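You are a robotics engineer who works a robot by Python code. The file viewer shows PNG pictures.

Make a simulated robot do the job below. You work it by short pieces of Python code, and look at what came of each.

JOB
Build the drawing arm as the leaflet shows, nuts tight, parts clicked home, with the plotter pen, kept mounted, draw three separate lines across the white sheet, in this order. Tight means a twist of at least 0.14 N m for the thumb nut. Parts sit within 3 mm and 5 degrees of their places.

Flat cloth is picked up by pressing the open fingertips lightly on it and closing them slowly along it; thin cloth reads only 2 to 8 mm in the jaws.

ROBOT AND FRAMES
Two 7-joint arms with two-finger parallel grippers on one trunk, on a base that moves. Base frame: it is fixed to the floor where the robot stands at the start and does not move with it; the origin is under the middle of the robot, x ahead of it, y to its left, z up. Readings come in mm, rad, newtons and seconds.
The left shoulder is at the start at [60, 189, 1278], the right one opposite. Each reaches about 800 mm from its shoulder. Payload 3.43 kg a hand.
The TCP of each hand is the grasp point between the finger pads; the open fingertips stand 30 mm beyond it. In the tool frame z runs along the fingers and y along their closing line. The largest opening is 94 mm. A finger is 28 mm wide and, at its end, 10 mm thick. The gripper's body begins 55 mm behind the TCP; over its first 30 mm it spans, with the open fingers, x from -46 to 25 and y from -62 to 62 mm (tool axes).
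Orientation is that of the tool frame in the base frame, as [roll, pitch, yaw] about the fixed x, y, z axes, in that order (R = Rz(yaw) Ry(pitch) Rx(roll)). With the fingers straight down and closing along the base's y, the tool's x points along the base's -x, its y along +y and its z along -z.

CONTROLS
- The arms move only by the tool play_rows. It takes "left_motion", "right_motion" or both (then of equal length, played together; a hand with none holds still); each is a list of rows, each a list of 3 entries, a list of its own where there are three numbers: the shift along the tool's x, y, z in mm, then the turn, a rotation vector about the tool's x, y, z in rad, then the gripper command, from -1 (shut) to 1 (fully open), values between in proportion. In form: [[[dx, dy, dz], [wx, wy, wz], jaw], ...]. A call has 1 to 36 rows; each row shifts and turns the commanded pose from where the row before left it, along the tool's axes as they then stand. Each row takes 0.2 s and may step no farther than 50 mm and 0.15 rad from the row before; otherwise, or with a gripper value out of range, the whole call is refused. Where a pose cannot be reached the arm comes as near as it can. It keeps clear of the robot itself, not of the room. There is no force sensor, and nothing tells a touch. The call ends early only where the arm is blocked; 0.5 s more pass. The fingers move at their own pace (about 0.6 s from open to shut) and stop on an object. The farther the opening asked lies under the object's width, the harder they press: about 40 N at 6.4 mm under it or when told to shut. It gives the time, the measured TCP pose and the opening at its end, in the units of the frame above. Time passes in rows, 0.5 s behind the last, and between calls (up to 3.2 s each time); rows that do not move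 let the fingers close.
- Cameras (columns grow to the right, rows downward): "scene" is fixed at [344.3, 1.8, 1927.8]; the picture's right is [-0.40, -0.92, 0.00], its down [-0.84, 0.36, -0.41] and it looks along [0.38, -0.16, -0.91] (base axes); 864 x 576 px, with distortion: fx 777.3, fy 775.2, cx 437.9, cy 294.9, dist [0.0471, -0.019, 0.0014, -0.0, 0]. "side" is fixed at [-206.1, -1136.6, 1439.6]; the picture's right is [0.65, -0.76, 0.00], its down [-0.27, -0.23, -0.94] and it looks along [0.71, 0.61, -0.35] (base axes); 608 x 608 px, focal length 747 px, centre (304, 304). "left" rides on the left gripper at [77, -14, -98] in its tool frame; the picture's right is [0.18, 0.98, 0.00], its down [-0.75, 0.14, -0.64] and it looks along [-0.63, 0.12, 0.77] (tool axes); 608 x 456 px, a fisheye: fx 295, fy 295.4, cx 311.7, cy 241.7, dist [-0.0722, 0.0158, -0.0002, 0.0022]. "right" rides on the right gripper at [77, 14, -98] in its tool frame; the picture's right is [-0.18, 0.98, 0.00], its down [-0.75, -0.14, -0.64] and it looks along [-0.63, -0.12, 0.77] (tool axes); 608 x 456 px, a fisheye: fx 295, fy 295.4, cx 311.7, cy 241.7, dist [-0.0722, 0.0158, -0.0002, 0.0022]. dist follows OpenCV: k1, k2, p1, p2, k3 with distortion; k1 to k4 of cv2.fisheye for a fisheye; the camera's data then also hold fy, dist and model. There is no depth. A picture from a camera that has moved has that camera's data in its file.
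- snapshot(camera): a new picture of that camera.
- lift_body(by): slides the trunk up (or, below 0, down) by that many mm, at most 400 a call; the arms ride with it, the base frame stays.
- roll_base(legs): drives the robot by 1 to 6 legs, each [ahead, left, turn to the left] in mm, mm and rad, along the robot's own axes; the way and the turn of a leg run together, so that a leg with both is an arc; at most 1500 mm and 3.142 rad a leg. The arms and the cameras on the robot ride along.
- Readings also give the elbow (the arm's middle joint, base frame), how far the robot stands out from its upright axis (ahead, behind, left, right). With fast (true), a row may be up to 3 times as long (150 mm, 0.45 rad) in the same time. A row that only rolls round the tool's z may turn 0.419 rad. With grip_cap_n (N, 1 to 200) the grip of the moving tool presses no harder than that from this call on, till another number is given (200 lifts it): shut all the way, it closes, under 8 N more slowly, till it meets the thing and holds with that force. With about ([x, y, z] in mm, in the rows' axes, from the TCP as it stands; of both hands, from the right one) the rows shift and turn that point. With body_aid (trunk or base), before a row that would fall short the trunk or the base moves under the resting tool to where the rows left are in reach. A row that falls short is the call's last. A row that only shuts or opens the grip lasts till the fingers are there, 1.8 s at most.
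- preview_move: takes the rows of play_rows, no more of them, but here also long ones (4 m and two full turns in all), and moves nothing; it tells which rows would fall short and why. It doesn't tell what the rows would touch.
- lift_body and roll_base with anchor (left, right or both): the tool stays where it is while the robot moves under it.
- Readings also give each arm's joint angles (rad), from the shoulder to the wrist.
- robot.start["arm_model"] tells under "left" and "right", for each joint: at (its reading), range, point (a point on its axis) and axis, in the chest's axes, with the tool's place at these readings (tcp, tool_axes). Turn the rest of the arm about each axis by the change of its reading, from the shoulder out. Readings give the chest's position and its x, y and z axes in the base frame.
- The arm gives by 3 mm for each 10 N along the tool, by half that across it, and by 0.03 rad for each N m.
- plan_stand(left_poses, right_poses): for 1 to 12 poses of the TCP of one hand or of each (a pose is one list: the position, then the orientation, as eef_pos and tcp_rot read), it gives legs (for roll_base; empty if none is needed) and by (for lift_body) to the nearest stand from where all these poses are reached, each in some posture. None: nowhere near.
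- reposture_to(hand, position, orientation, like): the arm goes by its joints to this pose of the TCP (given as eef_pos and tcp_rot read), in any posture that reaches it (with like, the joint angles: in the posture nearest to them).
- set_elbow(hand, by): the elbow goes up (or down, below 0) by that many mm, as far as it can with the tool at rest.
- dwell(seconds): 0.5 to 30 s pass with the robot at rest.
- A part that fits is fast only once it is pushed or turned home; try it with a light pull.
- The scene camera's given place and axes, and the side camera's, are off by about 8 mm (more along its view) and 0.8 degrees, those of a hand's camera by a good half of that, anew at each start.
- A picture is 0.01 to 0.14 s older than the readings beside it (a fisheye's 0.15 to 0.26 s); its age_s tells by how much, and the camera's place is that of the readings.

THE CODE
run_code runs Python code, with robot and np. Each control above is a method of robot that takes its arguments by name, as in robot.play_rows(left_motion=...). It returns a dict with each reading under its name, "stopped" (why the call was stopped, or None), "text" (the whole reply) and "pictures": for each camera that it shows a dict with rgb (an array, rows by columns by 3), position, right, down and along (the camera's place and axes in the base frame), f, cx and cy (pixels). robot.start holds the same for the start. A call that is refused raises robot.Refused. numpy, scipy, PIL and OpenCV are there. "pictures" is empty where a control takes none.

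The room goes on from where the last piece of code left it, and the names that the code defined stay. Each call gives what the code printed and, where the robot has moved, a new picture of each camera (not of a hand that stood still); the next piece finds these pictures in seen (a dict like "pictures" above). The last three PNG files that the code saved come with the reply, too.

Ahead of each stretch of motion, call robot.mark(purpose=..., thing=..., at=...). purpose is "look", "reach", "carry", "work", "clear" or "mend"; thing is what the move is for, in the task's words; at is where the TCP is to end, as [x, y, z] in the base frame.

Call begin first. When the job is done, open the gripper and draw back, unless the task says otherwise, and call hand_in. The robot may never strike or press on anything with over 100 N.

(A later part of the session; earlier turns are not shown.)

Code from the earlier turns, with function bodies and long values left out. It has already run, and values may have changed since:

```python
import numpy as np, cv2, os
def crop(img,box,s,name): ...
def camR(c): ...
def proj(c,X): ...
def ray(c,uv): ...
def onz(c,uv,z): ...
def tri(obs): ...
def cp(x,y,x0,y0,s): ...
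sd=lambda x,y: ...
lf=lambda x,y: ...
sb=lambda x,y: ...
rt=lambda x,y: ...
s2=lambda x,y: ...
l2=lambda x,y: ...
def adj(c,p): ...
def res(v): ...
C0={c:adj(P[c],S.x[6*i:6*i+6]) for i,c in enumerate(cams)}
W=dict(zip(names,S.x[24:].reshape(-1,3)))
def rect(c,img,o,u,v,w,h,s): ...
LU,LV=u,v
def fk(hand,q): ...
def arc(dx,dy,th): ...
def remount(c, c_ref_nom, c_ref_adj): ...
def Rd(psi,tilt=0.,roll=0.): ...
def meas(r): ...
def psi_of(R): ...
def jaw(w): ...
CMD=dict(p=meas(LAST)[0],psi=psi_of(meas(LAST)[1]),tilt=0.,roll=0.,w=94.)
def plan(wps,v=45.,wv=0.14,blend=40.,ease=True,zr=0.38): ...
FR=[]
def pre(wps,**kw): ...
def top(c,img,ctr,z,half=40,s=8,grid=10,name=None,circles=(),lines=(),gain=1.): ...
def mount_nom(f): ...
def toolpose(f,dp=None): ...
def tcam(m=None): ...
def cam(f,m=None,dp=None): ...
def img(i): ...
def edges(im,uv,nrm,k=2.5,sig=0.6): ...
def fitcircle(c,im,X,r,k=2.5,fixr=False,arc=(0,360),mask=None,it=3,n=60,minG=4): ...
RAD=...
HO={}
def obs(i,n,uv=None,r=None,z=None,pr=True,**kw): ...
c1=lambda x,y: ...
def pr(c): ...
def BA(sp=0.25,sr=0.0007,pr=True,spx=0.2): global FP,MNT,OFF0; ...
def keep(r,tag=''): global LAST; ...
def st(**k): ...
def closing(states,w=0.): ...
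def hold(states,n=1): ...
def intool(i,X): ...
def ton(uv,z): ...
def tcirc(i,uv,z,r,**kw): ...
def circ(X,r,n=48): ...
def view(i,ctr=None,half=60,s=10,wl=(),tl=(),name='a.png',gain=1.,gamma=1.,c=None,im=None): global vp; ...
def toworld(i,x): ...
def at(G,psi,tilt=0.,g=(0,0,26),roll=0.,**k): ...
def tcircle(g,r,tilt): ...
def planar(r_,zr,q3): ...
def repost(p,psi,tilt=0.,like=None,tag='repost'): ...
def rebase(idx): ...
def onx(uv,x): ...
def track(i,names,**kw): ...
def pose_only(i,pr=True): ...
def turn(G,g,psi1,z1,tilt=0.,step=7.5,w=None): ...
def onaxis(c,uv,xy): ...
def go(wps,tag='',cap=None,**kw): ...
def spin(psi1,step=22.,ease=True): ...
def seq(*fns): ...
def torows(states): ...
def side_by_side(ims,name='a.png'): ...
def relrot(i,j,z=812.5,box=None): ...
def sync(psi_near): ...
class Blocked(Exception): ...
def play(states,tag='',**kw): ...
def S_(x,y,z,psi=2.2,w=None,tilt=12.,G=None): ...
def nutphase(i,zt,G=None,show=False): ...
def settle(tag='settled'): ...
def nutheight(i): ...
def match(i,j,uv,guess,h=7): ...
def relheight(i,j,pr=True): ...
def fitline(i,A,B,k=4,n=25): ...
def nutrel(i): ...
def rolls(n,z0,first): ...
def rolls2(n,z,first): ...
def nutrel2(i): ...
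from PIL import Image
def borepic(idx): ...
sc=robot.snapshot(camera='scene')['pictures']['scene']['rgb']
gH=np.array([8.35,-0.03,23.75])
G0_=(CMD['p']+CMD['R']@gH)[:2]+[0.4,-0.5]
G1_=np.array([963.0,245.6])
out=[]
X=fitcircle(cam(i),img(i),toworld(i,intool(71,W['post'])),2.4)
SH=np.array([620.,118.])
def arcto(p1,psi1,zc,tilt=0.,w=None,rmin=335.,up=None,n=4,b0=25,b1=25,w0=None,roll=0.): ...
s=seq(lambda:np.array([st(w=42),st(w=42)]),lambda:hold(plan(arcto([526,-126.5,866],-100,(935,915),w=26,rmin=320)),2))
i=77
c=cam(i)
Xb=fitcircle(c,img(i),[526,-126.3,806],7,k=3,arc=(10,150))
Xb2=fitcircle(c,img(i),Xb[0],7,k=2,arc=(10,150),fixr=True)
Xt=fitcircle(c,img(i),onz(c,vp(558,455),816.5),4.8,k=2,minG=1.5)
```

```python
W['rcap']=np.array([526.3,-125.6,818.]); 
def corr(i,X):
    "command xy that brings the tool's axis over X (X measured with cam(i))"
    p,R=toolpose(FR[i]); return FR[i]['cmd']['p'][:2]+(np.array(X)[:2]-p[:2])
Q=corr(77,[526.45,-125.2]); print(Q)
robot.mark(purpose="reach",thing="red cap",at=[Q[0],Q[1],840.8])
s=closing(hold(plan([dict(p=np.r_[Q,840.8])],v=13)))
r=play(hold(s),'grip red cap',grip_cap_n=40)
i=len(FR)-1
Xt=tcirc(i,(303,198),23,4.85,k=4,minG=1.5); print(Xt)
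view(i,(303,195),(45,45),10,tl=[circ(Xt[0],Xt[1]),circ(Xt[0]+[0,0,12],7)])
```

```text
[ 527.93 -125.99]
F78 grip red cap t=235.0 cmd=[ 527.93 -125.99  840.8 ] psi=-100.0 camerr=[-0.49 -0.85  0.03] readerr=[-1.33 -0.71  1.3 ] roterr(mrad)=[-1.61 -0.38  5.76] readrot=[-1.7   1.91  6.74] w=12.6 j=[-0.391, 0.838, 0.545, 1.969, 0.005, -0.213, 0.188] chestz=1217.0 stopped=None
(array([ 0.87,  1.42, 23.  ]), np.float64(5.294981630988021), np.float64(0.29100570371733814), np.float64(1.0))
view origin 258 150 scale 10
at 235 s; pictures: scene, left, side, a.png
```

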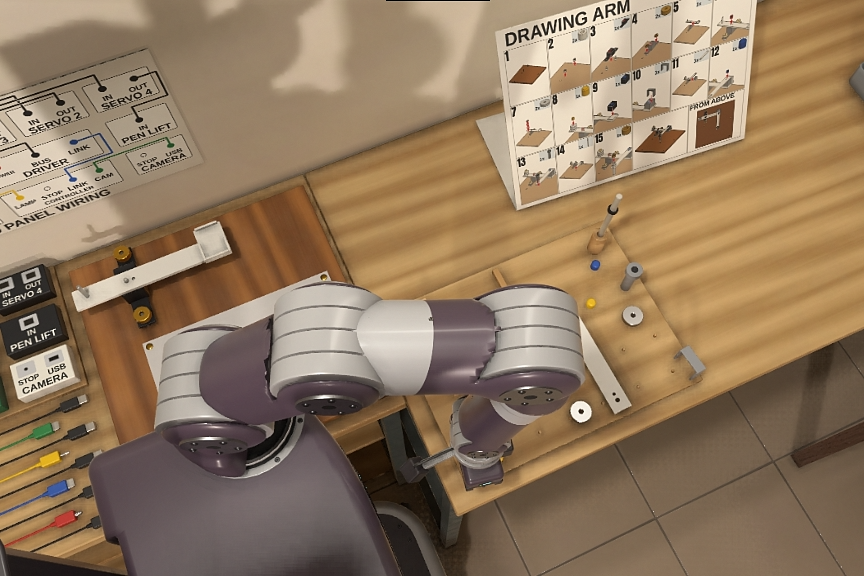

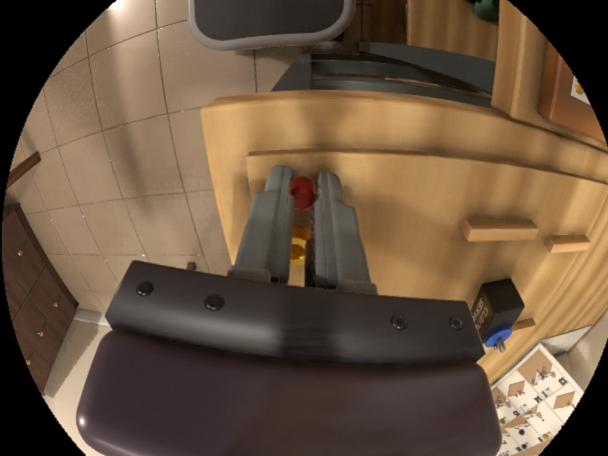

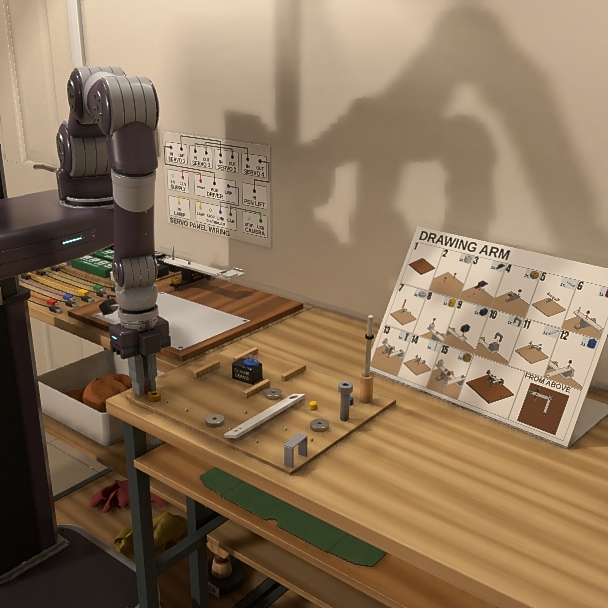

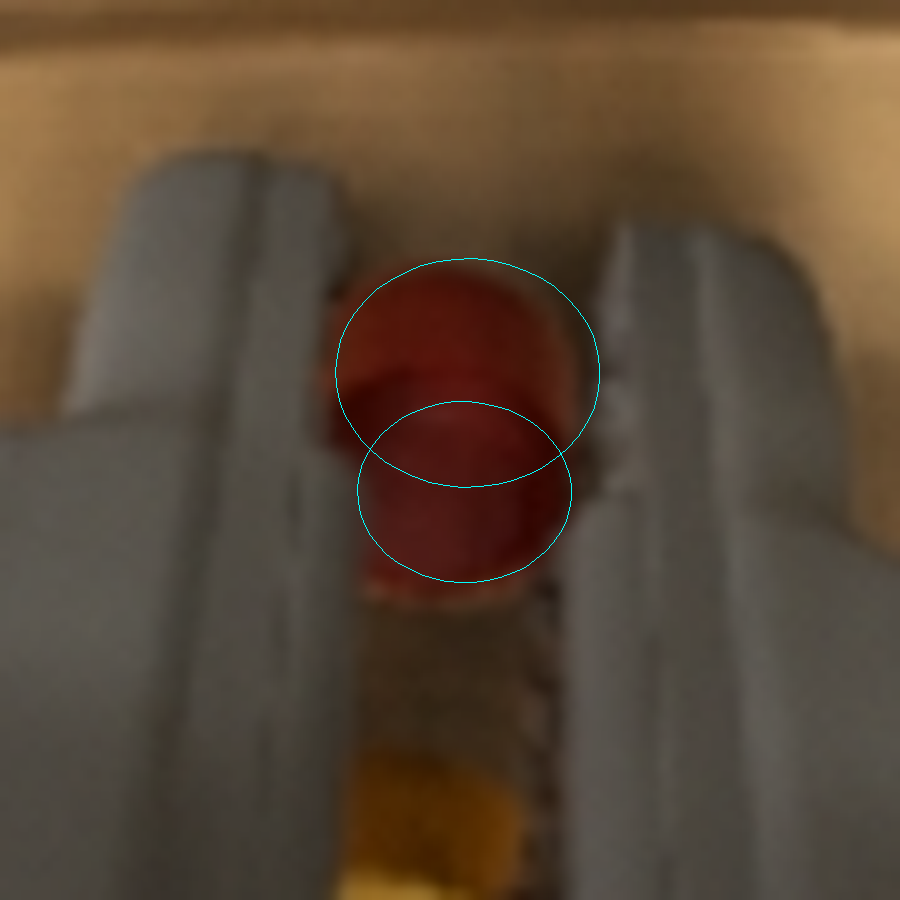

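```python
T1=at([963.0,245.8,876+24],15,0,g=(0.6,0,35))
robot.mark(purpose="carry",thing="red cap",at=list(T1['p']))
wps=arcto(T1['p'],15,(905,950),rmin=320,b1=12)
r=go(wps,'red cap over shaft'); settle()
i=len(FR)-1
Xf=tcirc(i,proj(tcam(),np.array([.6,0,35]))[0],35,7,k=3,arc=(-60,60),fixr=True); print('foot',Xf)
obs(i,'sshaft',r=2.4,k=4)
view(i,(303,175),(60,60),8,tl=[circ(Xf[0],7)],wl=[circ(W['sshaft'],2.4)],gamma=.8)
```

```text
F79 red cap over shaft t=240.1 cmd=[963.58 245.96 935.  ] psi=15.0 camerr=[-2.25 -1.02 -0.08] readerr=[-1.58 -1.06  0.7 ] roterr(mrad)=[ 0.54 -1.48 -1.59] readrot=[ 4.06 -5.12 -0.2 ] w=12.6 j=[1.901, 0.66, 0.393, 1.791, -0.002, 0.295, -0.096] chestz=1215.0 stopped=None
F80 settled t=240.6 cmd=[963.58 245.96 935.  ] psi=15.0 camerr=[-2.29 -0.99 -0.14] readerr=[-1.68 -1.06  0.7 ] roterr(mrad)=[ 0.04 -0.89 -1.93] readrot=[ 2.12 -5.64 -0.2 ] w=12.6 j=[1.901, 0.66, 0.393, 1.791, -0.002, 0.295, -0.098] chestz=1215.0 stopped=None
foot (array([-0.35,  0.1 , 35.  ]), 7, np.float64(0.12488563375993994), np.float64(1.0))
80 sshaft [963.43 247.14 876.05] r 3.19 e 0.24 ok 0.95 [304.17 172.83]
view origin 243 115 scale 8
at 241 s; pictures: scene, left, side, a.png
```

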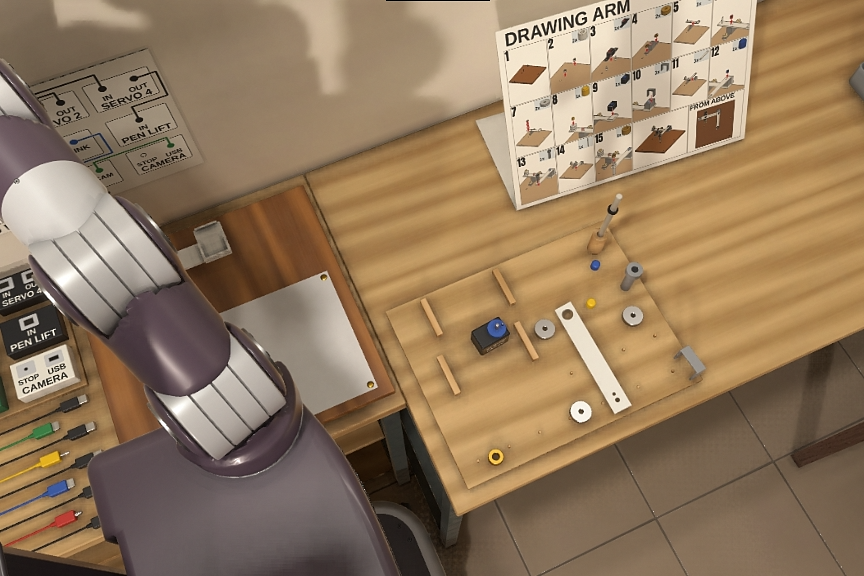

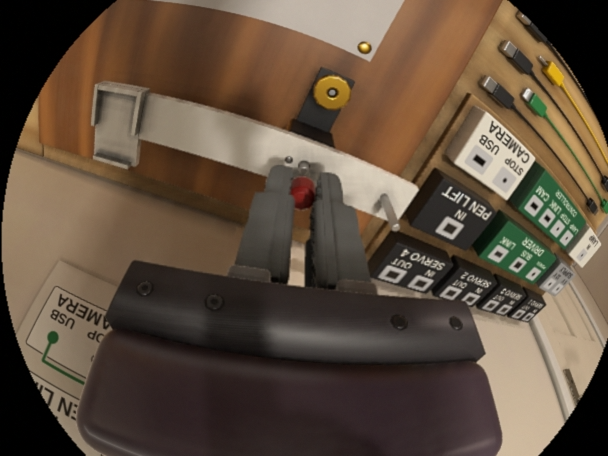

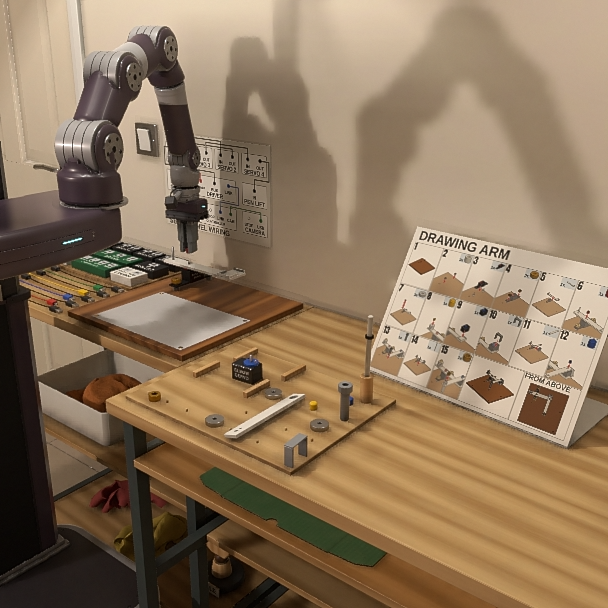

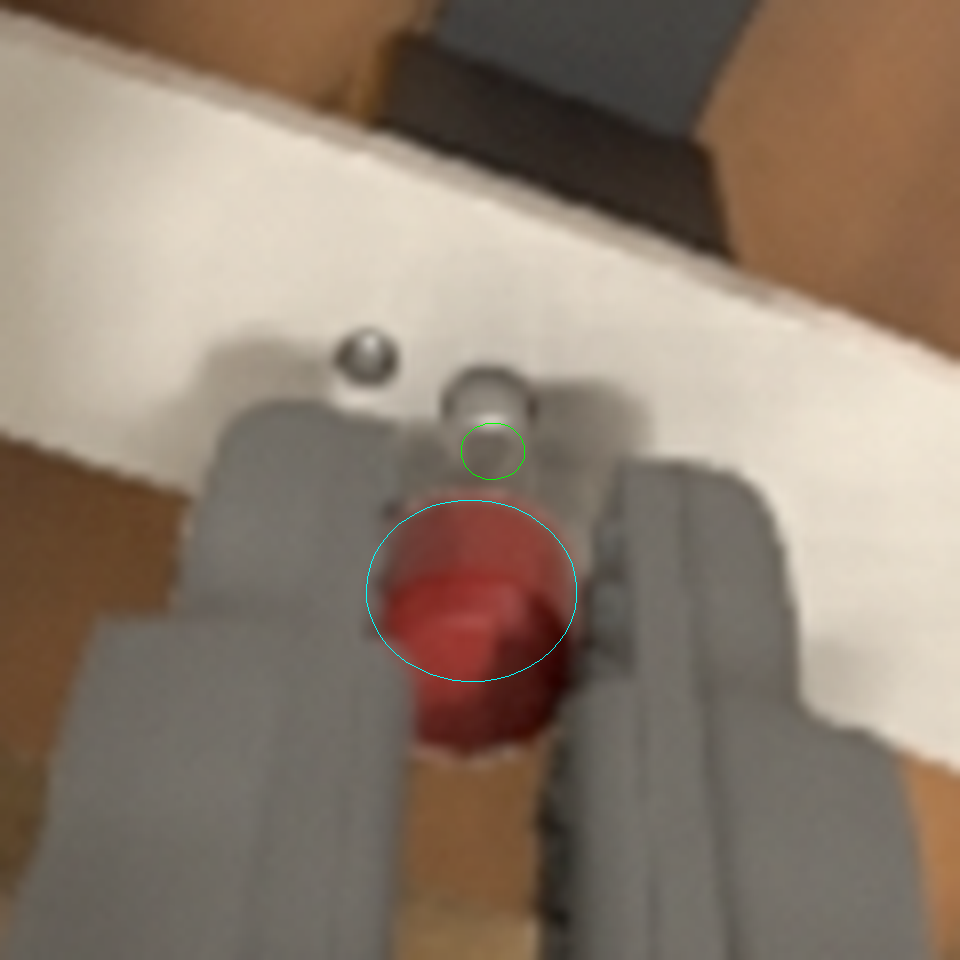

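```python
for j in (79,80):
    Xb=tcirc(j,proj(tcam(),np.array([0,0,24]))[0],24,6.9,k=3,arc=(140,220),fixr=True); print('back',Xb)
    Xf=tcirc(j,proj(tcam(),np.array([0,0,35]))[0],35,6.9,k=2,arc=(-50,50),fixr=True); print('foot',Xf)
c=cam(77); print('77 back',fitcircle(c,img(77),[526.45,-125.2,817],6.9,k=3,arc=(220,300),fixr=True),'foot',fitcircle(c,img(77),[526.45,-125.2,806],6.9,k=2,arc=(30,130),fixr=True))
i=80; HO.pop((i,'sshaft'),None)
W['uapin2']=np.array([962.3+10*np.cos(np.radians(-87.6)),246.62+10*np.sin(np.radians(-87.6)),869.2]); RAD['uapin2']=2.35
obs(i,'studN top',k=2); obs(i,'pin3',k=3); obs(i,'uapin2',k=2); 
print(fitcircle(cam(i),img(i),[962.3,246.62,869.2],3.35,k=2,arc=(110,280),fixr=True))
print(fitcircle(cam(i),img(i),[916.3,245,842.9],11.9,k=3))
pose_only(i)
print(intool(i,W['sshaft']))
import cv2
sc2=seen['scene']['rgb']
def shift(a,b,box):
    x0,y0,x1,y1=box; A=cv2.cvtColor(a[y0:y1,x0:x1],cv2.COLOR_RGB2GRAY).astype(np.float32); B=cv2.cvtColor(b[y0:y1,x0:x1],cv2.COLOR_RGB2GRAY).astype(np.float32)
    M=np.eye(2,3,dtype=np.float32); cc,M=cv2.findTransformECC(A,B,M,cv2.MOTION_TRANSLATION); return np.round(M[:,2],2),round(cc,3)
for n,b in dict(w1=(565,395,597,427),w3=(617,300,649,332),collar=(484,444,508,470),servo=(468,312,514,358),pen=(590,190,630,255),leaf=(520,60,700,160),pin=(355,370,385,400),clip=(672,340,712,382),fa=(600,385,640,420)).items(): print(n,shift(sc,sc2,b))
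```

```text
back (array([ 1.13,  0.13, 24.  ]), 6.9, np.float64(0.24217410561857414), np.float64(1.0))
foot (array([-0.21,  0.11, 35.  ]), 6.9, np.float64(0.12015344866304171), np.float64(1.0))
back (array([ 1.14,  0.1 , 24.  ]), 6.9, np.float64(0.1793211441378475), np.float64(1.0))
foot (array([-0.22,  0.12, 35.  ]), 6.9, np.float64(0.12855994945959717), np.float64(1.0))
77 back (array([ 524.98, -123.95,  817.  ]), 6.9, np.float64(0.19377300560378496), np.float64(1.0)) foot (array([ 526.47, -125.22,  806.  ]), 6.9, np.float64(0.12120826643883656), np.float64(1.0))
80 studN top [915.74 244.29 841.19] r 2.05 e 0.11 ok 1.00 [331.78  92.15]
80 pin3 [874.84 252.87 812.55] r 5.29 e 0.08 ok 1.00 [364.11  47.29]
80 uapin2 [962.02 235.68 869.2 ] r 2.51 e 0.05 ok 1.00 [288.43 159.31]
(array([961.62, 245.67, 869.2 ]), 3.35, np.float64(0.1358882973264095), np.float64(1.0))
(array([915.49, 243.88, 842.9 ]), np.float64(11.666922229072126), np.float64(0.19658796163889963), np.float64(1.0))
dp [0.48 0.8  0.36] true-cmd [-1.81 -0.19  0.23] res [-0.1  -0.08 -0.02 -0.05  0.13  0.14]
[-0.69  0.71 59.18]
w1 (array([0.26, 0.65], dtype=float32), 0.985)
w3 (array([-0.18,  0.55], dtype=float32), 0.981)
collar (array([0.34, 0.87], dtype=float32), 0.924)
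servo (array([0.16, 1.26], dtype=float32), 0.883)
pen (array([0.46, 0.03], dtype=float32), 0.845)
leaf (array([-0., -0.], dtype=float32), 1.0)
pin (array([-0.01,  0.  ], dtype=float32), 1.0)
clip (array([0.14, 0.38], dtype=float32), 0.868)
fa (array([-0.6 ,  1.38], dtype=float32), 0.978)
at 241 s; pictures: none, as the robot has not moved
```

```python
Q=CMD['p'][:2]+[0.37,0.72]
robot.mark(purpose="carry",thing="red cap",at=[Q[0],Q[1],904])
s=np.array([st(p=np.r_[Q,z]) for z in (931,923,916,912,909.5,907)])
r=play(hold(s,2),'red cap on shaft')
i=len(FR)-1
obs(i,'studN top',k=2); obs(i,'pin3',k=3); pose_only(i); print(intool(i,W['sshaft']))
print(tcirc(i,proj(tcam(),np.array([0,0,35]))[0],35,6.9,k=2,arc=(-50,50),fixr=True))
side_by_side([view(j,(303,185),(35,40),10,gamma=.7,name=None) for j in (80,i)])
```

```text
F81 red cap on shaft t=242.3 cmd=[963.95 246.68 907.  ] psi=15.0 camerr=[-0.88  0.2   3.06] readerr=[-0.45  1.12  2.3 ] roterr(mrad)=[ 1.22 -1.69  0.8 ] readrot=[ 1.61 -3.71 -0.21] w=12.6 j=[1.904, 0.731, 0.412, 1.742, 0.003, 0.253, -0.106] chestz=1215.0 stopped=None
81 studN top [917.02 244.77 841.19] r 2.04 e 0.10 ok 1.00 [333.1   97.74]
81 pin3 [875.74 253.36 812.55] r 5.32 e 0.10 ok 1.00 [369.64  46.34]
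dp [-0.64  0.33 -0.41] true-cmd [-1.51  0.53  2.65] res [ 0.05 -0.13 -0.05  0.14]
[ 0.36 -0.56 33.6 ]
(array([ 0.17,  0.01, 35.  ]), 6.9, np.float64(0.12780415224328062), np.float64(1.0))
view origin 268 145 scale 10
view origin 268 145 scale 10
at 242 s; pictures: scene, left, side, a.png
```

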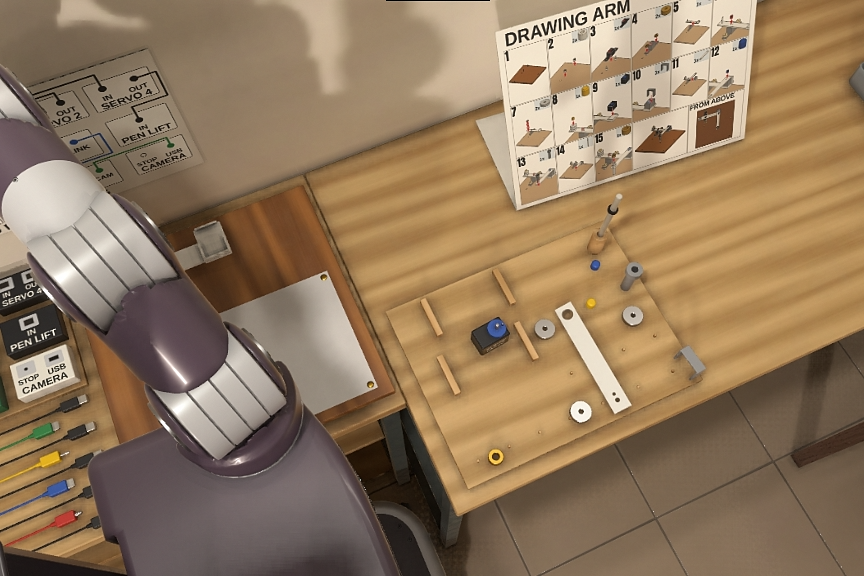

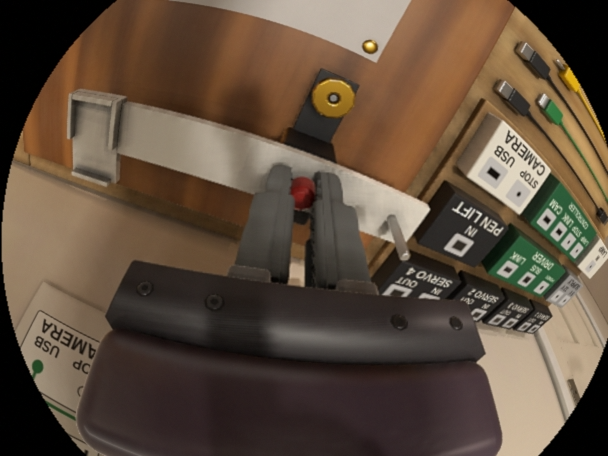

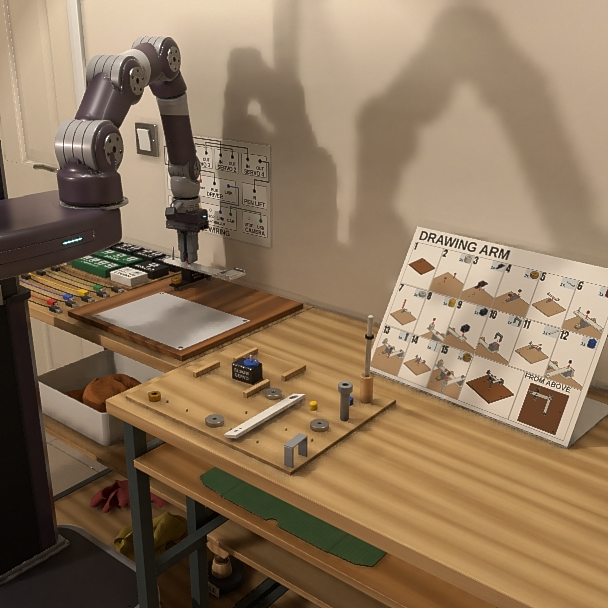

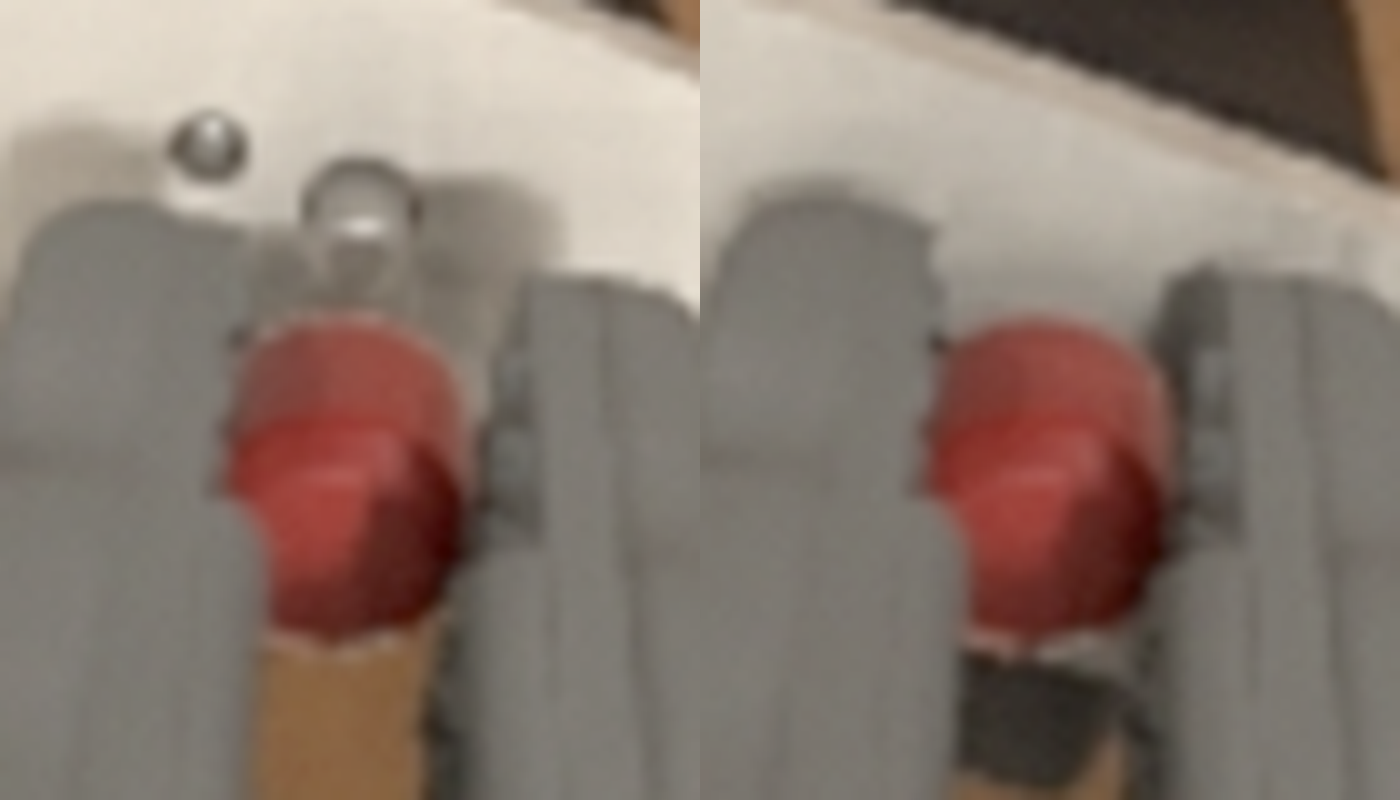

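```python
Q=CMD['p'][:2]+[-0.05,-0.55]
robot.mark(purpose="work",thing="red cap",at=[Q[0],Q[1],904])
s=np.array([st(p=np.r_[Q,z]) for z in (907,905.5,904,902.5,901)])
r=play(hold(s,2),'red cap press')
i=len(FR)-1
obs(i,'studN top',k=3); obs(i,'pin3',k=3); pose_only(i); print(intool(i,W['sshaft']))
print(tcirc(i,proj(tcam(),np.array([0,0,35]))[0],35,6.9,k=2,arc=(-50,50),fixr=True))
side_by_side([view(j,(303,185),(35,40),10,gamma=.7,name=None) for j in (81,i)])
```

```text
F82 red cap press t=243.8 cmd=[963.9  246.13 901.  ] psi=15.0 camerr=[-0.83  2.17  5.39] readerr=[-0.5   0.17  5.7 ] roterr(mrad)=[ 2.97 -5.53  0.15] readrot=[ 2.64 -7.58 -1.2 ] w=12.6 j=[1.902, 0.74, 0.415, 1.737, 0.0, 0.243, -0.099] chestz=1215.5 stopped=None
82 studN top [916.76 246.59 841.19] r 2.06 e 0.05 ok 1.00 [334.4  98.5]
82 pin3 [875.74 255.15 812.55] r 5.29 e 0.11 ok 1.00 [371.29  46.19]
dp [-0.48 -1.48 -0.13] true-cmd [-1.31  0.69  5.26] res [-0.05 -0.05  0.02  0.01]
[ 0.51 -0.16 30.21]
(array([ 0.28,  0.07, 35.  ]), 6.9, np.float64(0.12967096366063946), np.float64(1.0))
view origin 268 145 scale 10
view origin 268 145 scale 10
at 244 s; pictures: scene, side, a.png
```

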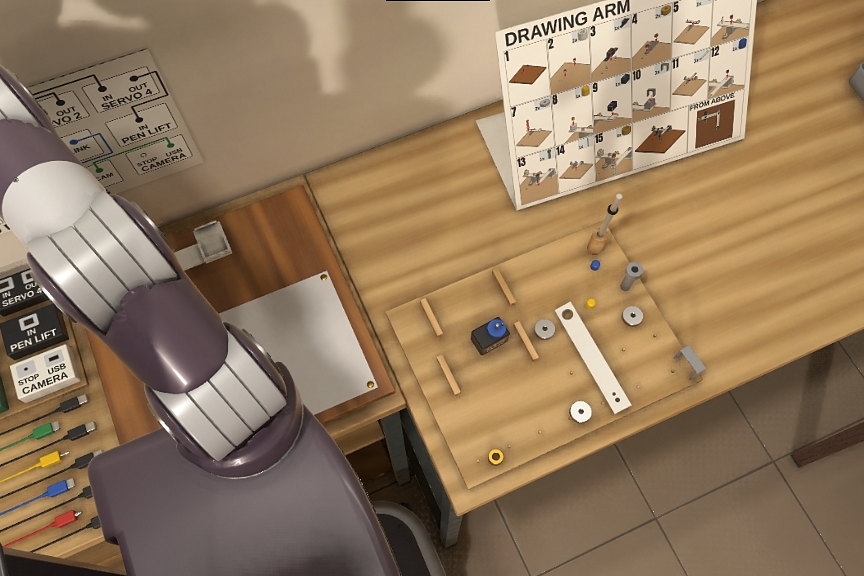

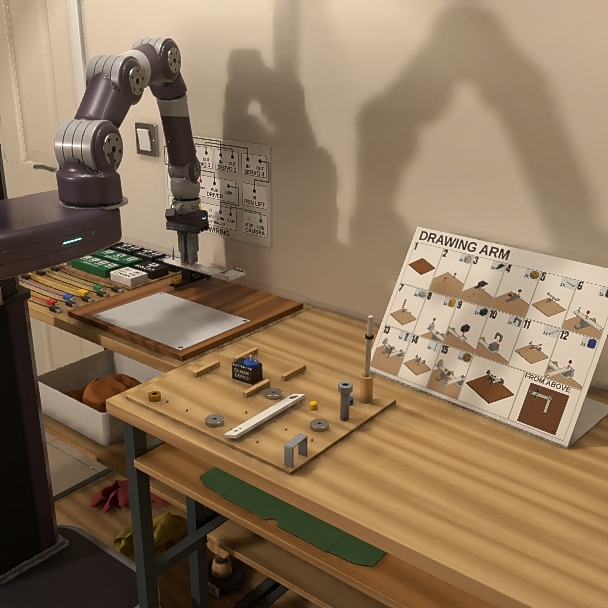

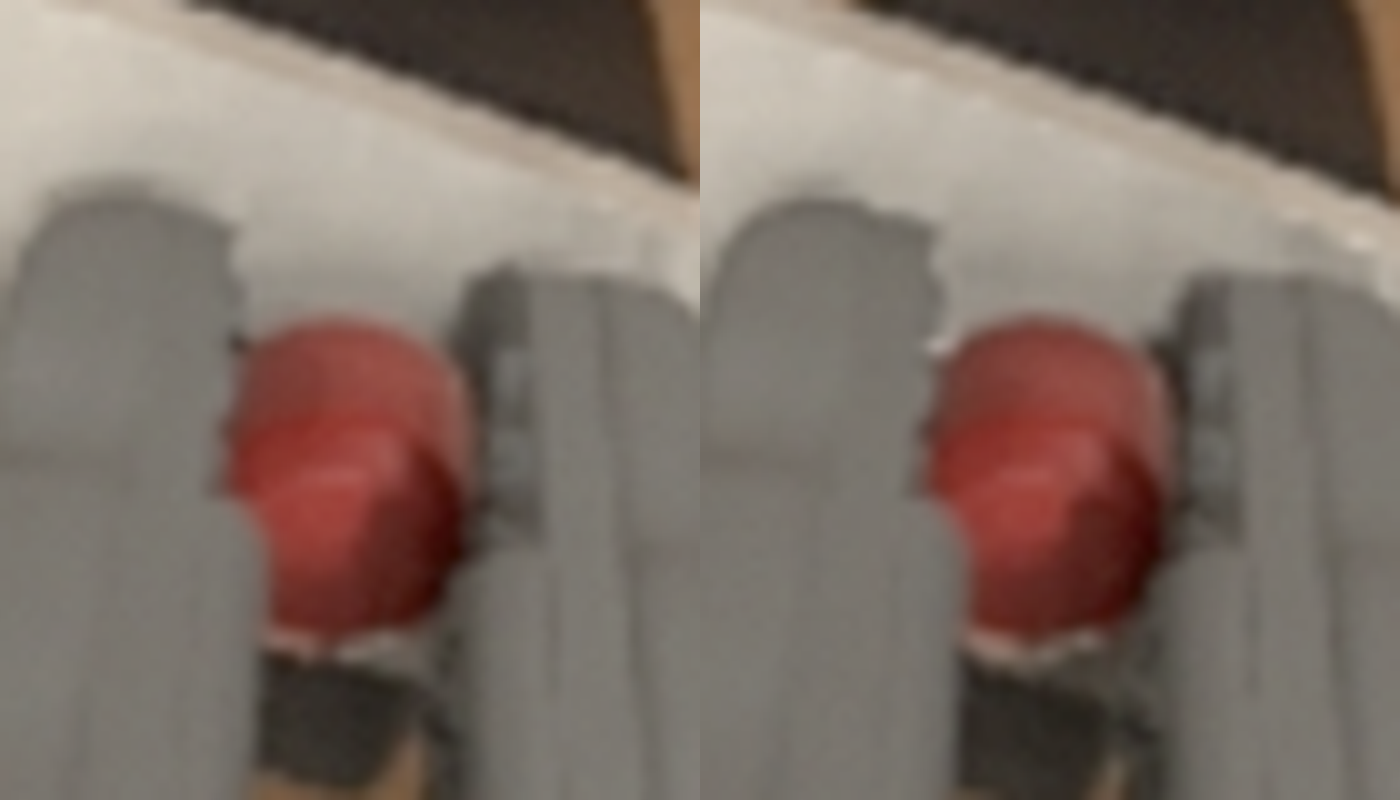

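```python
s=np.array([st(p=np.r_[Q,z]) for z in (899.5,898,896.5)])
r=play(hold(s,2),'red cap press 2')
i=len(FR)-1
obs(i,'studN top',k=3); obs(i,'pin3',k=3); pose_only(i); print(intool(i,W['sshaft']))
print(tcirc(i,proj(tcam(),np.array([0,0,35]))[0],35,6.9,k=2,arc=(-50,50),fixr=True))
side_by_side([view(j,(303,185),(35,40),10,gamma=.7,name=None) for j in (82,i)])
```

```text
F83 red cap press 2 t=244.9 cmd=[963.9  246.13 896.5 ] psi=15.0 camerr=[-0.38  0.45  8.35] readerr=[-0.2   1.07  8.7 ] roterr(mrad)=[ 1.08 -5.88 -0.42] readrot=[ 2.63 -7.58 -2.2 ] w=12.6 j=[1.902, 0.747, 0.414, 1.73, 0.0, 0.246, -0.101] chestz=1216.2 stopped=None
83 studN top [917.41 244.97 841.19] r 2.06 e 0.01 ok 1.00 [334.79  99.45]
83 pin3 [876.55 253.44 812.55] r 5.28 e 0.11 ok 1.00 [371.75  46.75]
dp [-1.2   0.07  0.18] true-cmd [-1.57  0.52  8.53] res [-0.09 -0.02  0.13 -0.01]
[ 0.2  -0.01 28.99]
(array([ 0.31, -0.05, 35.  ]), 6.9, np.float64(0.14578590979364392), np.float64(1.0))
view origin 268 145 scale 10
view origin 268 145 scale 10
at 245 s; pictures: scene, side, a.png
```

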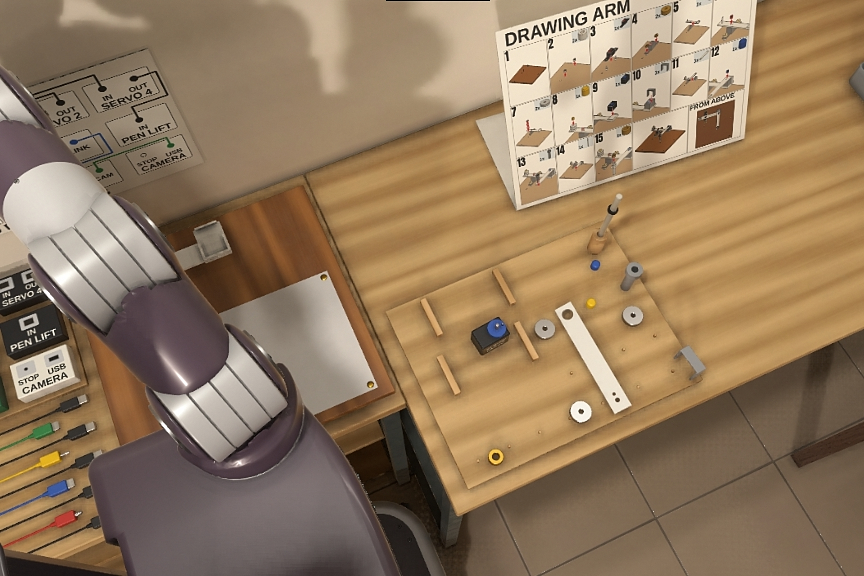

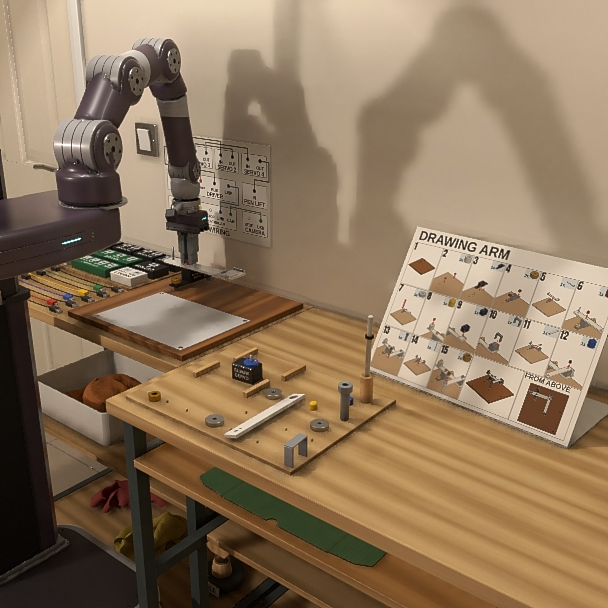

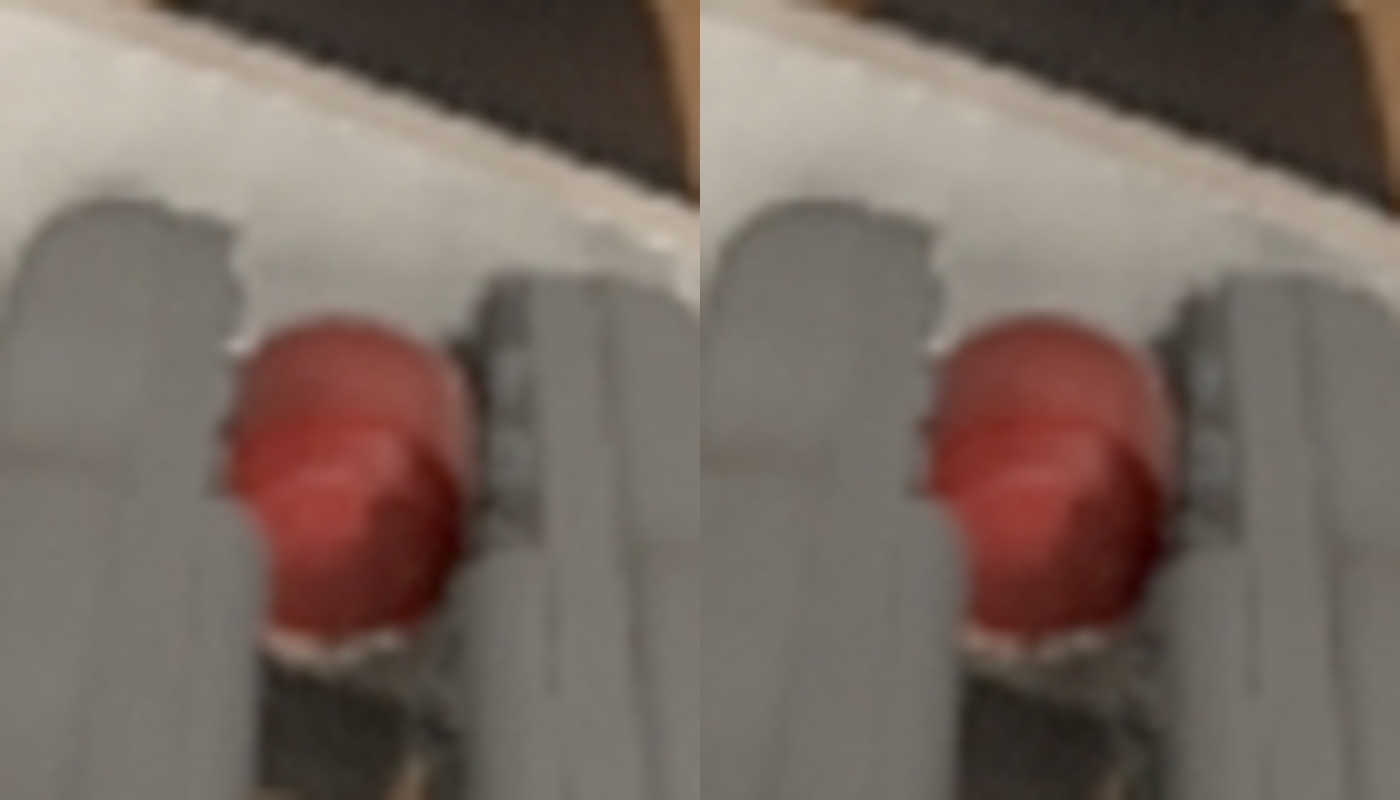

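```python
s=np.array([st(p=np.r_[Q,z]) for z in (895,894)])
r=play(hold(s,2),'red cap press 3')
i=len(FR)-1
obs(i,'studN top',k=3); obs(i,'pin3',k=3); pose_only(i); print(intool(i,W['sshaft']))
s=np.array([st(p=np.r_[Q,z]) for z in (898,903,907)])
r=play(hold(s,2),'red cap pull')
i=len(FR)-1
obs(i,'studN top',k=3); obs(i,'pin3',k=3); pose_only(i); print(intool(i,W['sshaft']))
side_by_side([view(j,(303,185),(28,40),10,gamma=.7,name=None) for j in (83,84,85)])
```

```text
F84 red cap press 3 t=245.9 cmd=[963.9  246.13 894.  ] psi=15.0 camerr=[-2.24  0.56 10.97] readerr=[-0.3   1.17 11.1 ] roterr(mrad)=[-0.69 -8.29 -3.46] readrot=[  1.55 -12.01  -3.22] w=12.5 j=[1.904, 0.747, 0.415, 1.731, 0.009, 0.241, -0.11] chestz=1216.2 stopped=None
84 studN top [915.55 245.1  841.19] r 2.07 e 0.01 ok 1.00 [334.9   99.23]
84 pin3 [874.56 253.75 812.55] r 5.31 e 0.11 ok 1.00 [372.16  46.39]
dp [ 0.68 -0.07  0.  ] true-cmd [-1.56  0.49 10.97] res [ 0.01  0.02 -0.03 -0.  ]
[ 0.27  0.1  28.92]
F85 red cap pull t=247.2 cmd=[963.9  246.13 907.  ] psi=15.0 camerr=[-1.32  0.    0.72] readerr=[-0.5   1.97  1.9 ] roterr(mrad)=[-0.13 -3.23 -0.78] readrot=[ 1.61 -3.71 -1.21] w=12.6 j=[1.904, 0.731, 0.414, 1.742, 0.002, 0.25, -0.103] chestz=1215.4 stopped=None
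85 studN top [917.32 244.   841.19] r 2.87 e 0.23 ok 1.00 [332.85  99.53]
85 pin3 [876.16 252.92 812.55] r 4.61 e 0.34 ok 1.00 [370.25  47.53]
dp [-0.98  0.98 -0.3 ] true-cmd [-2.3   0.98  0.42] res [ 0.25  0.02 -0.24 -0.04]
[-0.45 -0.62 31.38]
view origin 275 145 scale 10
view origin 275 145 scale 10
view origin 275 145 scale 10
at 247 s; pictures: scene, left, side, a.png
```

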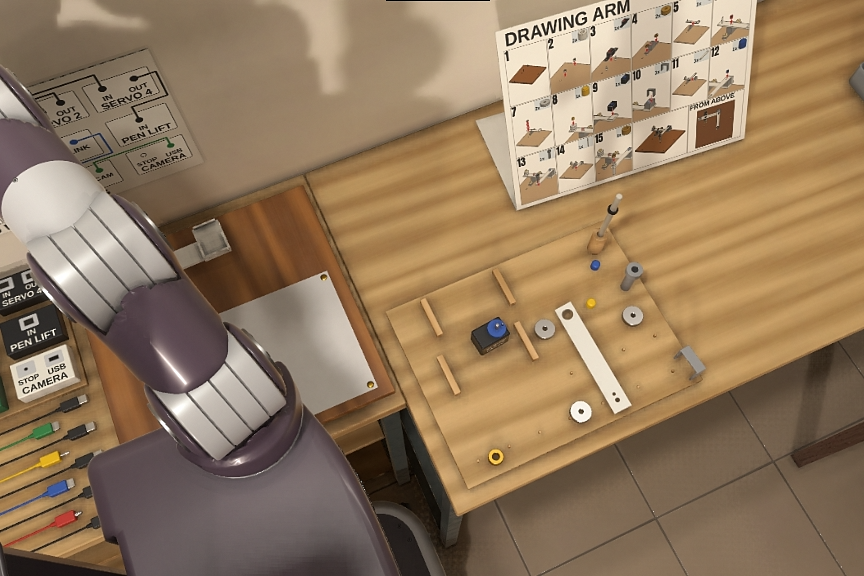

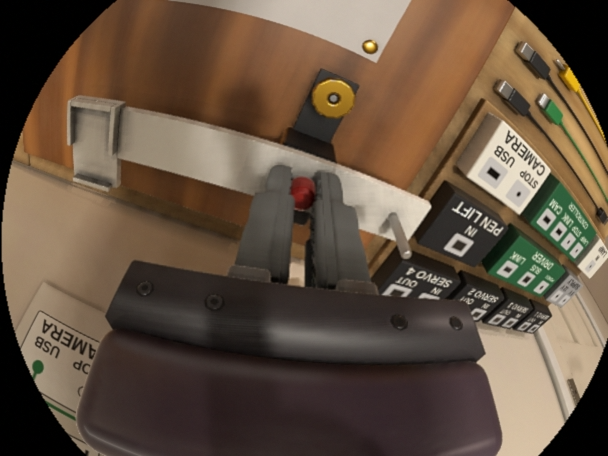

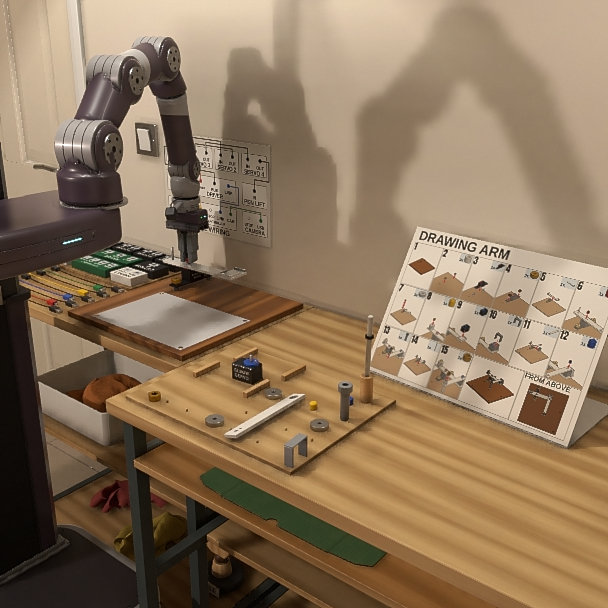

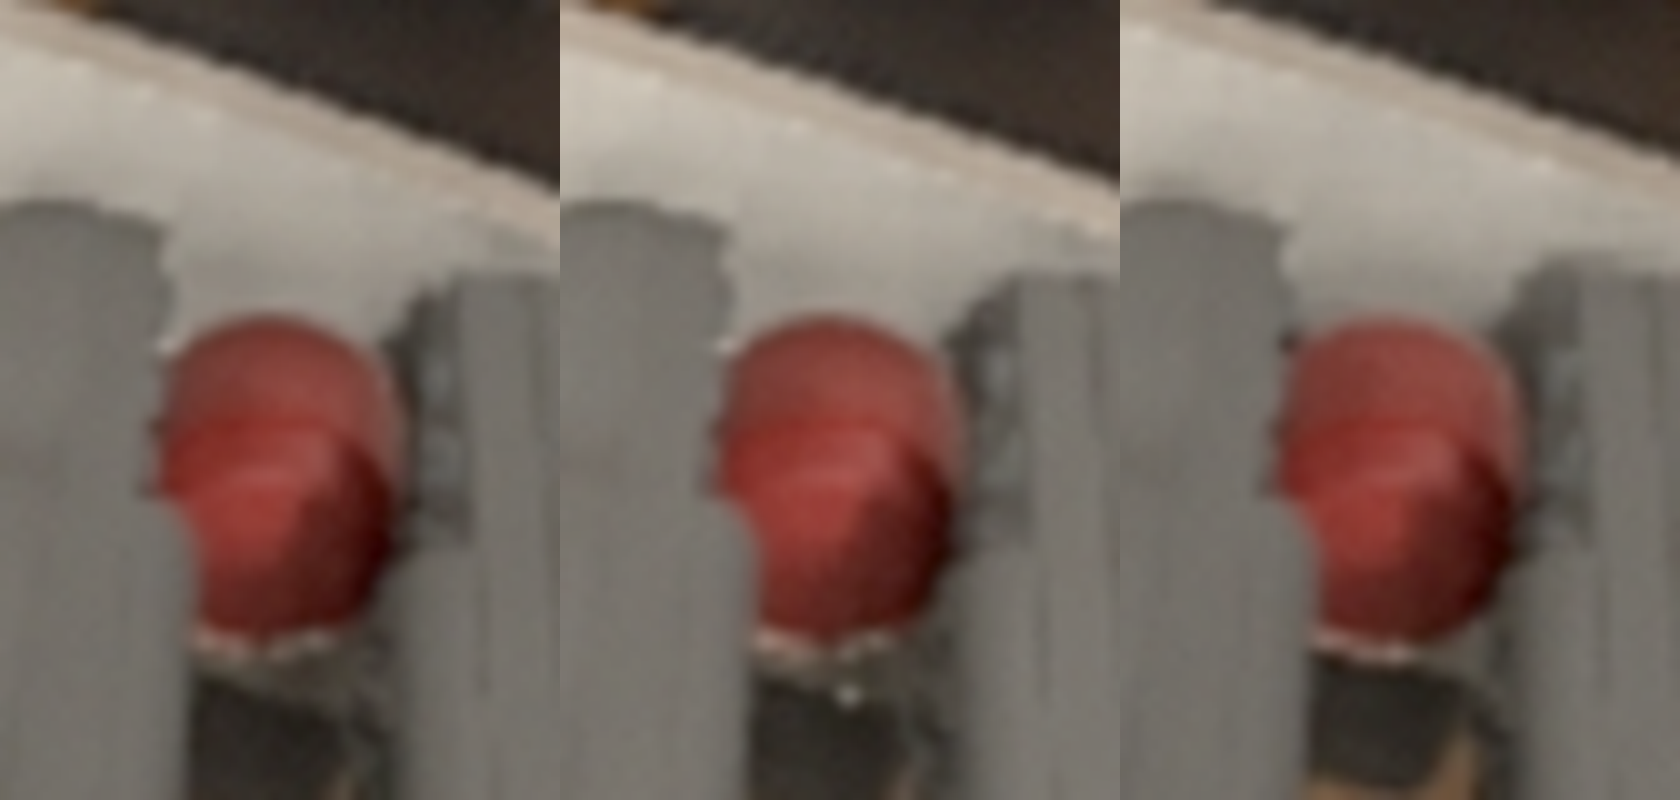

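```python
settle(); i=len(FR)-1
obs(i,'studN top',k=3); obs(i,'pin3',k=3); pose_only(i); print(intool(i,W['sshaft']))
def edgeoff(i,A,B,n_,k=4,n=25):
    "offset along n_ (3-vector) of the straight edge A-B in picture i"
    c=cam(i); A=np.array(A,float); B=np.array(B,float); n_=np.array(n_,float); off=0
    for it in range(3):
        X=A+np.linspace(0,1,n)[:,None]*(B-A)+off*n_; uv=proj(c,X); J=(proj(c,X+.1*n_)-uv)/.1
        t=proj(c,X+(B-A)*.01)-uv; t/=np.linalg.norm(t,axis=1)[:,None]; nr=np.c_[t[:,1],-t[:,0]]
        e,g=edges(img(i),uv,nr,k if it==0 else 1.5); ok=g>1
        off+=np.median((np.sum((e-uv)*nr,1)/np.sum(J*nr,1))[ok])
    return off
for j in (80,81,82,83,84,86):
    a=edgeoff(j,[946.8,236,863.2],[946,256,863.2],[1,0,0],k=2.5)
    b=edgeoff(j,[950.3,150,863.2],[949.5,170,863.2],[1,0,0],k=6); b2=edgeoff(j,[982.3,150,869.2],[981.5,170,869.2],[1,0,0],k=6)
    X=fitcircle(cam(j),img(j),W['post2']+[0,0,1],2.4,k=3)
    print(j,'tcp z %.2f'%toolpose(FR[j])[0][2],'near edge %.2f  at pocket %.2f %.2f'%(a,b,b2),X[0],round(X[1],2))
side_by_side([view(j,(303,170),(45,60),6,gamma=.8,name=None) for j in (81,84,86)])
I=rect(C0['scene'],sc,W['leaf tl'],LU,LV,420,300,4); Image.fromarray(I).save('b.png')
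```

```text
F86 settled t=247.7 cmd=[963.9  246.13 907.  ] psi=15.0 camerr=[-1.26  0.01  0.5 ] readerr=[-0.5   1.87  1.6 ] roterr(mrad)=[ 0.   -2.86 -0.88] readrot=[ 1.61 -3.71 -1.21] w=12.6 j=[1.904, 0.731, 0.415, 1.742, 0.0, 0.25, -0.103] chestz=1215.3 stopped=None
86 studN top [916.25 243.77 841.19] r 2.04 e 0.02 ok 1.00 [333.37  97.84]
86 pin3 [875.5  252.38 812.55] r 5.27 e 0.10 ok 1.00 [370.02  46.34]
dp [-0.11  1.17  0.39] true-cmd [-1.37  1.18  0.9 ] res [-0.02  0.09  0.07 -0.09]
[ 0.48 -0.59 31.85]
80 tcp z 935.23 near edge -0.08  at pocket 0.59 0.94 [959.9 305.5 903.1] 2.57
81 tcp z 909.65 near edge 0.22  at pocket 0.91 1.48 [960.48 306.03 903.1 ] 2.76
82 tcp z 906.26 near edge 0.07  at pocket 0.75 1.19 [960.22 305.82 903.1 ] 2.67
83 tcp z 905.03 near edge -0.14  at pocket 0.60 1.02 [959.85 305.56 903.1 ] 2.73
84 tcp z 904.97 near edge -0.07  at pocket 2.60 3.07 [958.65 305.28 903.1 ] 2.65
86 tcp z 907.90 near edge -0.22  at pocket 2.76 3.17 [958.09 305.24 903.1 ] 2.62
view origin 258 110 scale 6
view origin 258 110 scale 6
view origin 258 110 scale 6
at 248 s; pictures: scene, side, a.png, b.png
```

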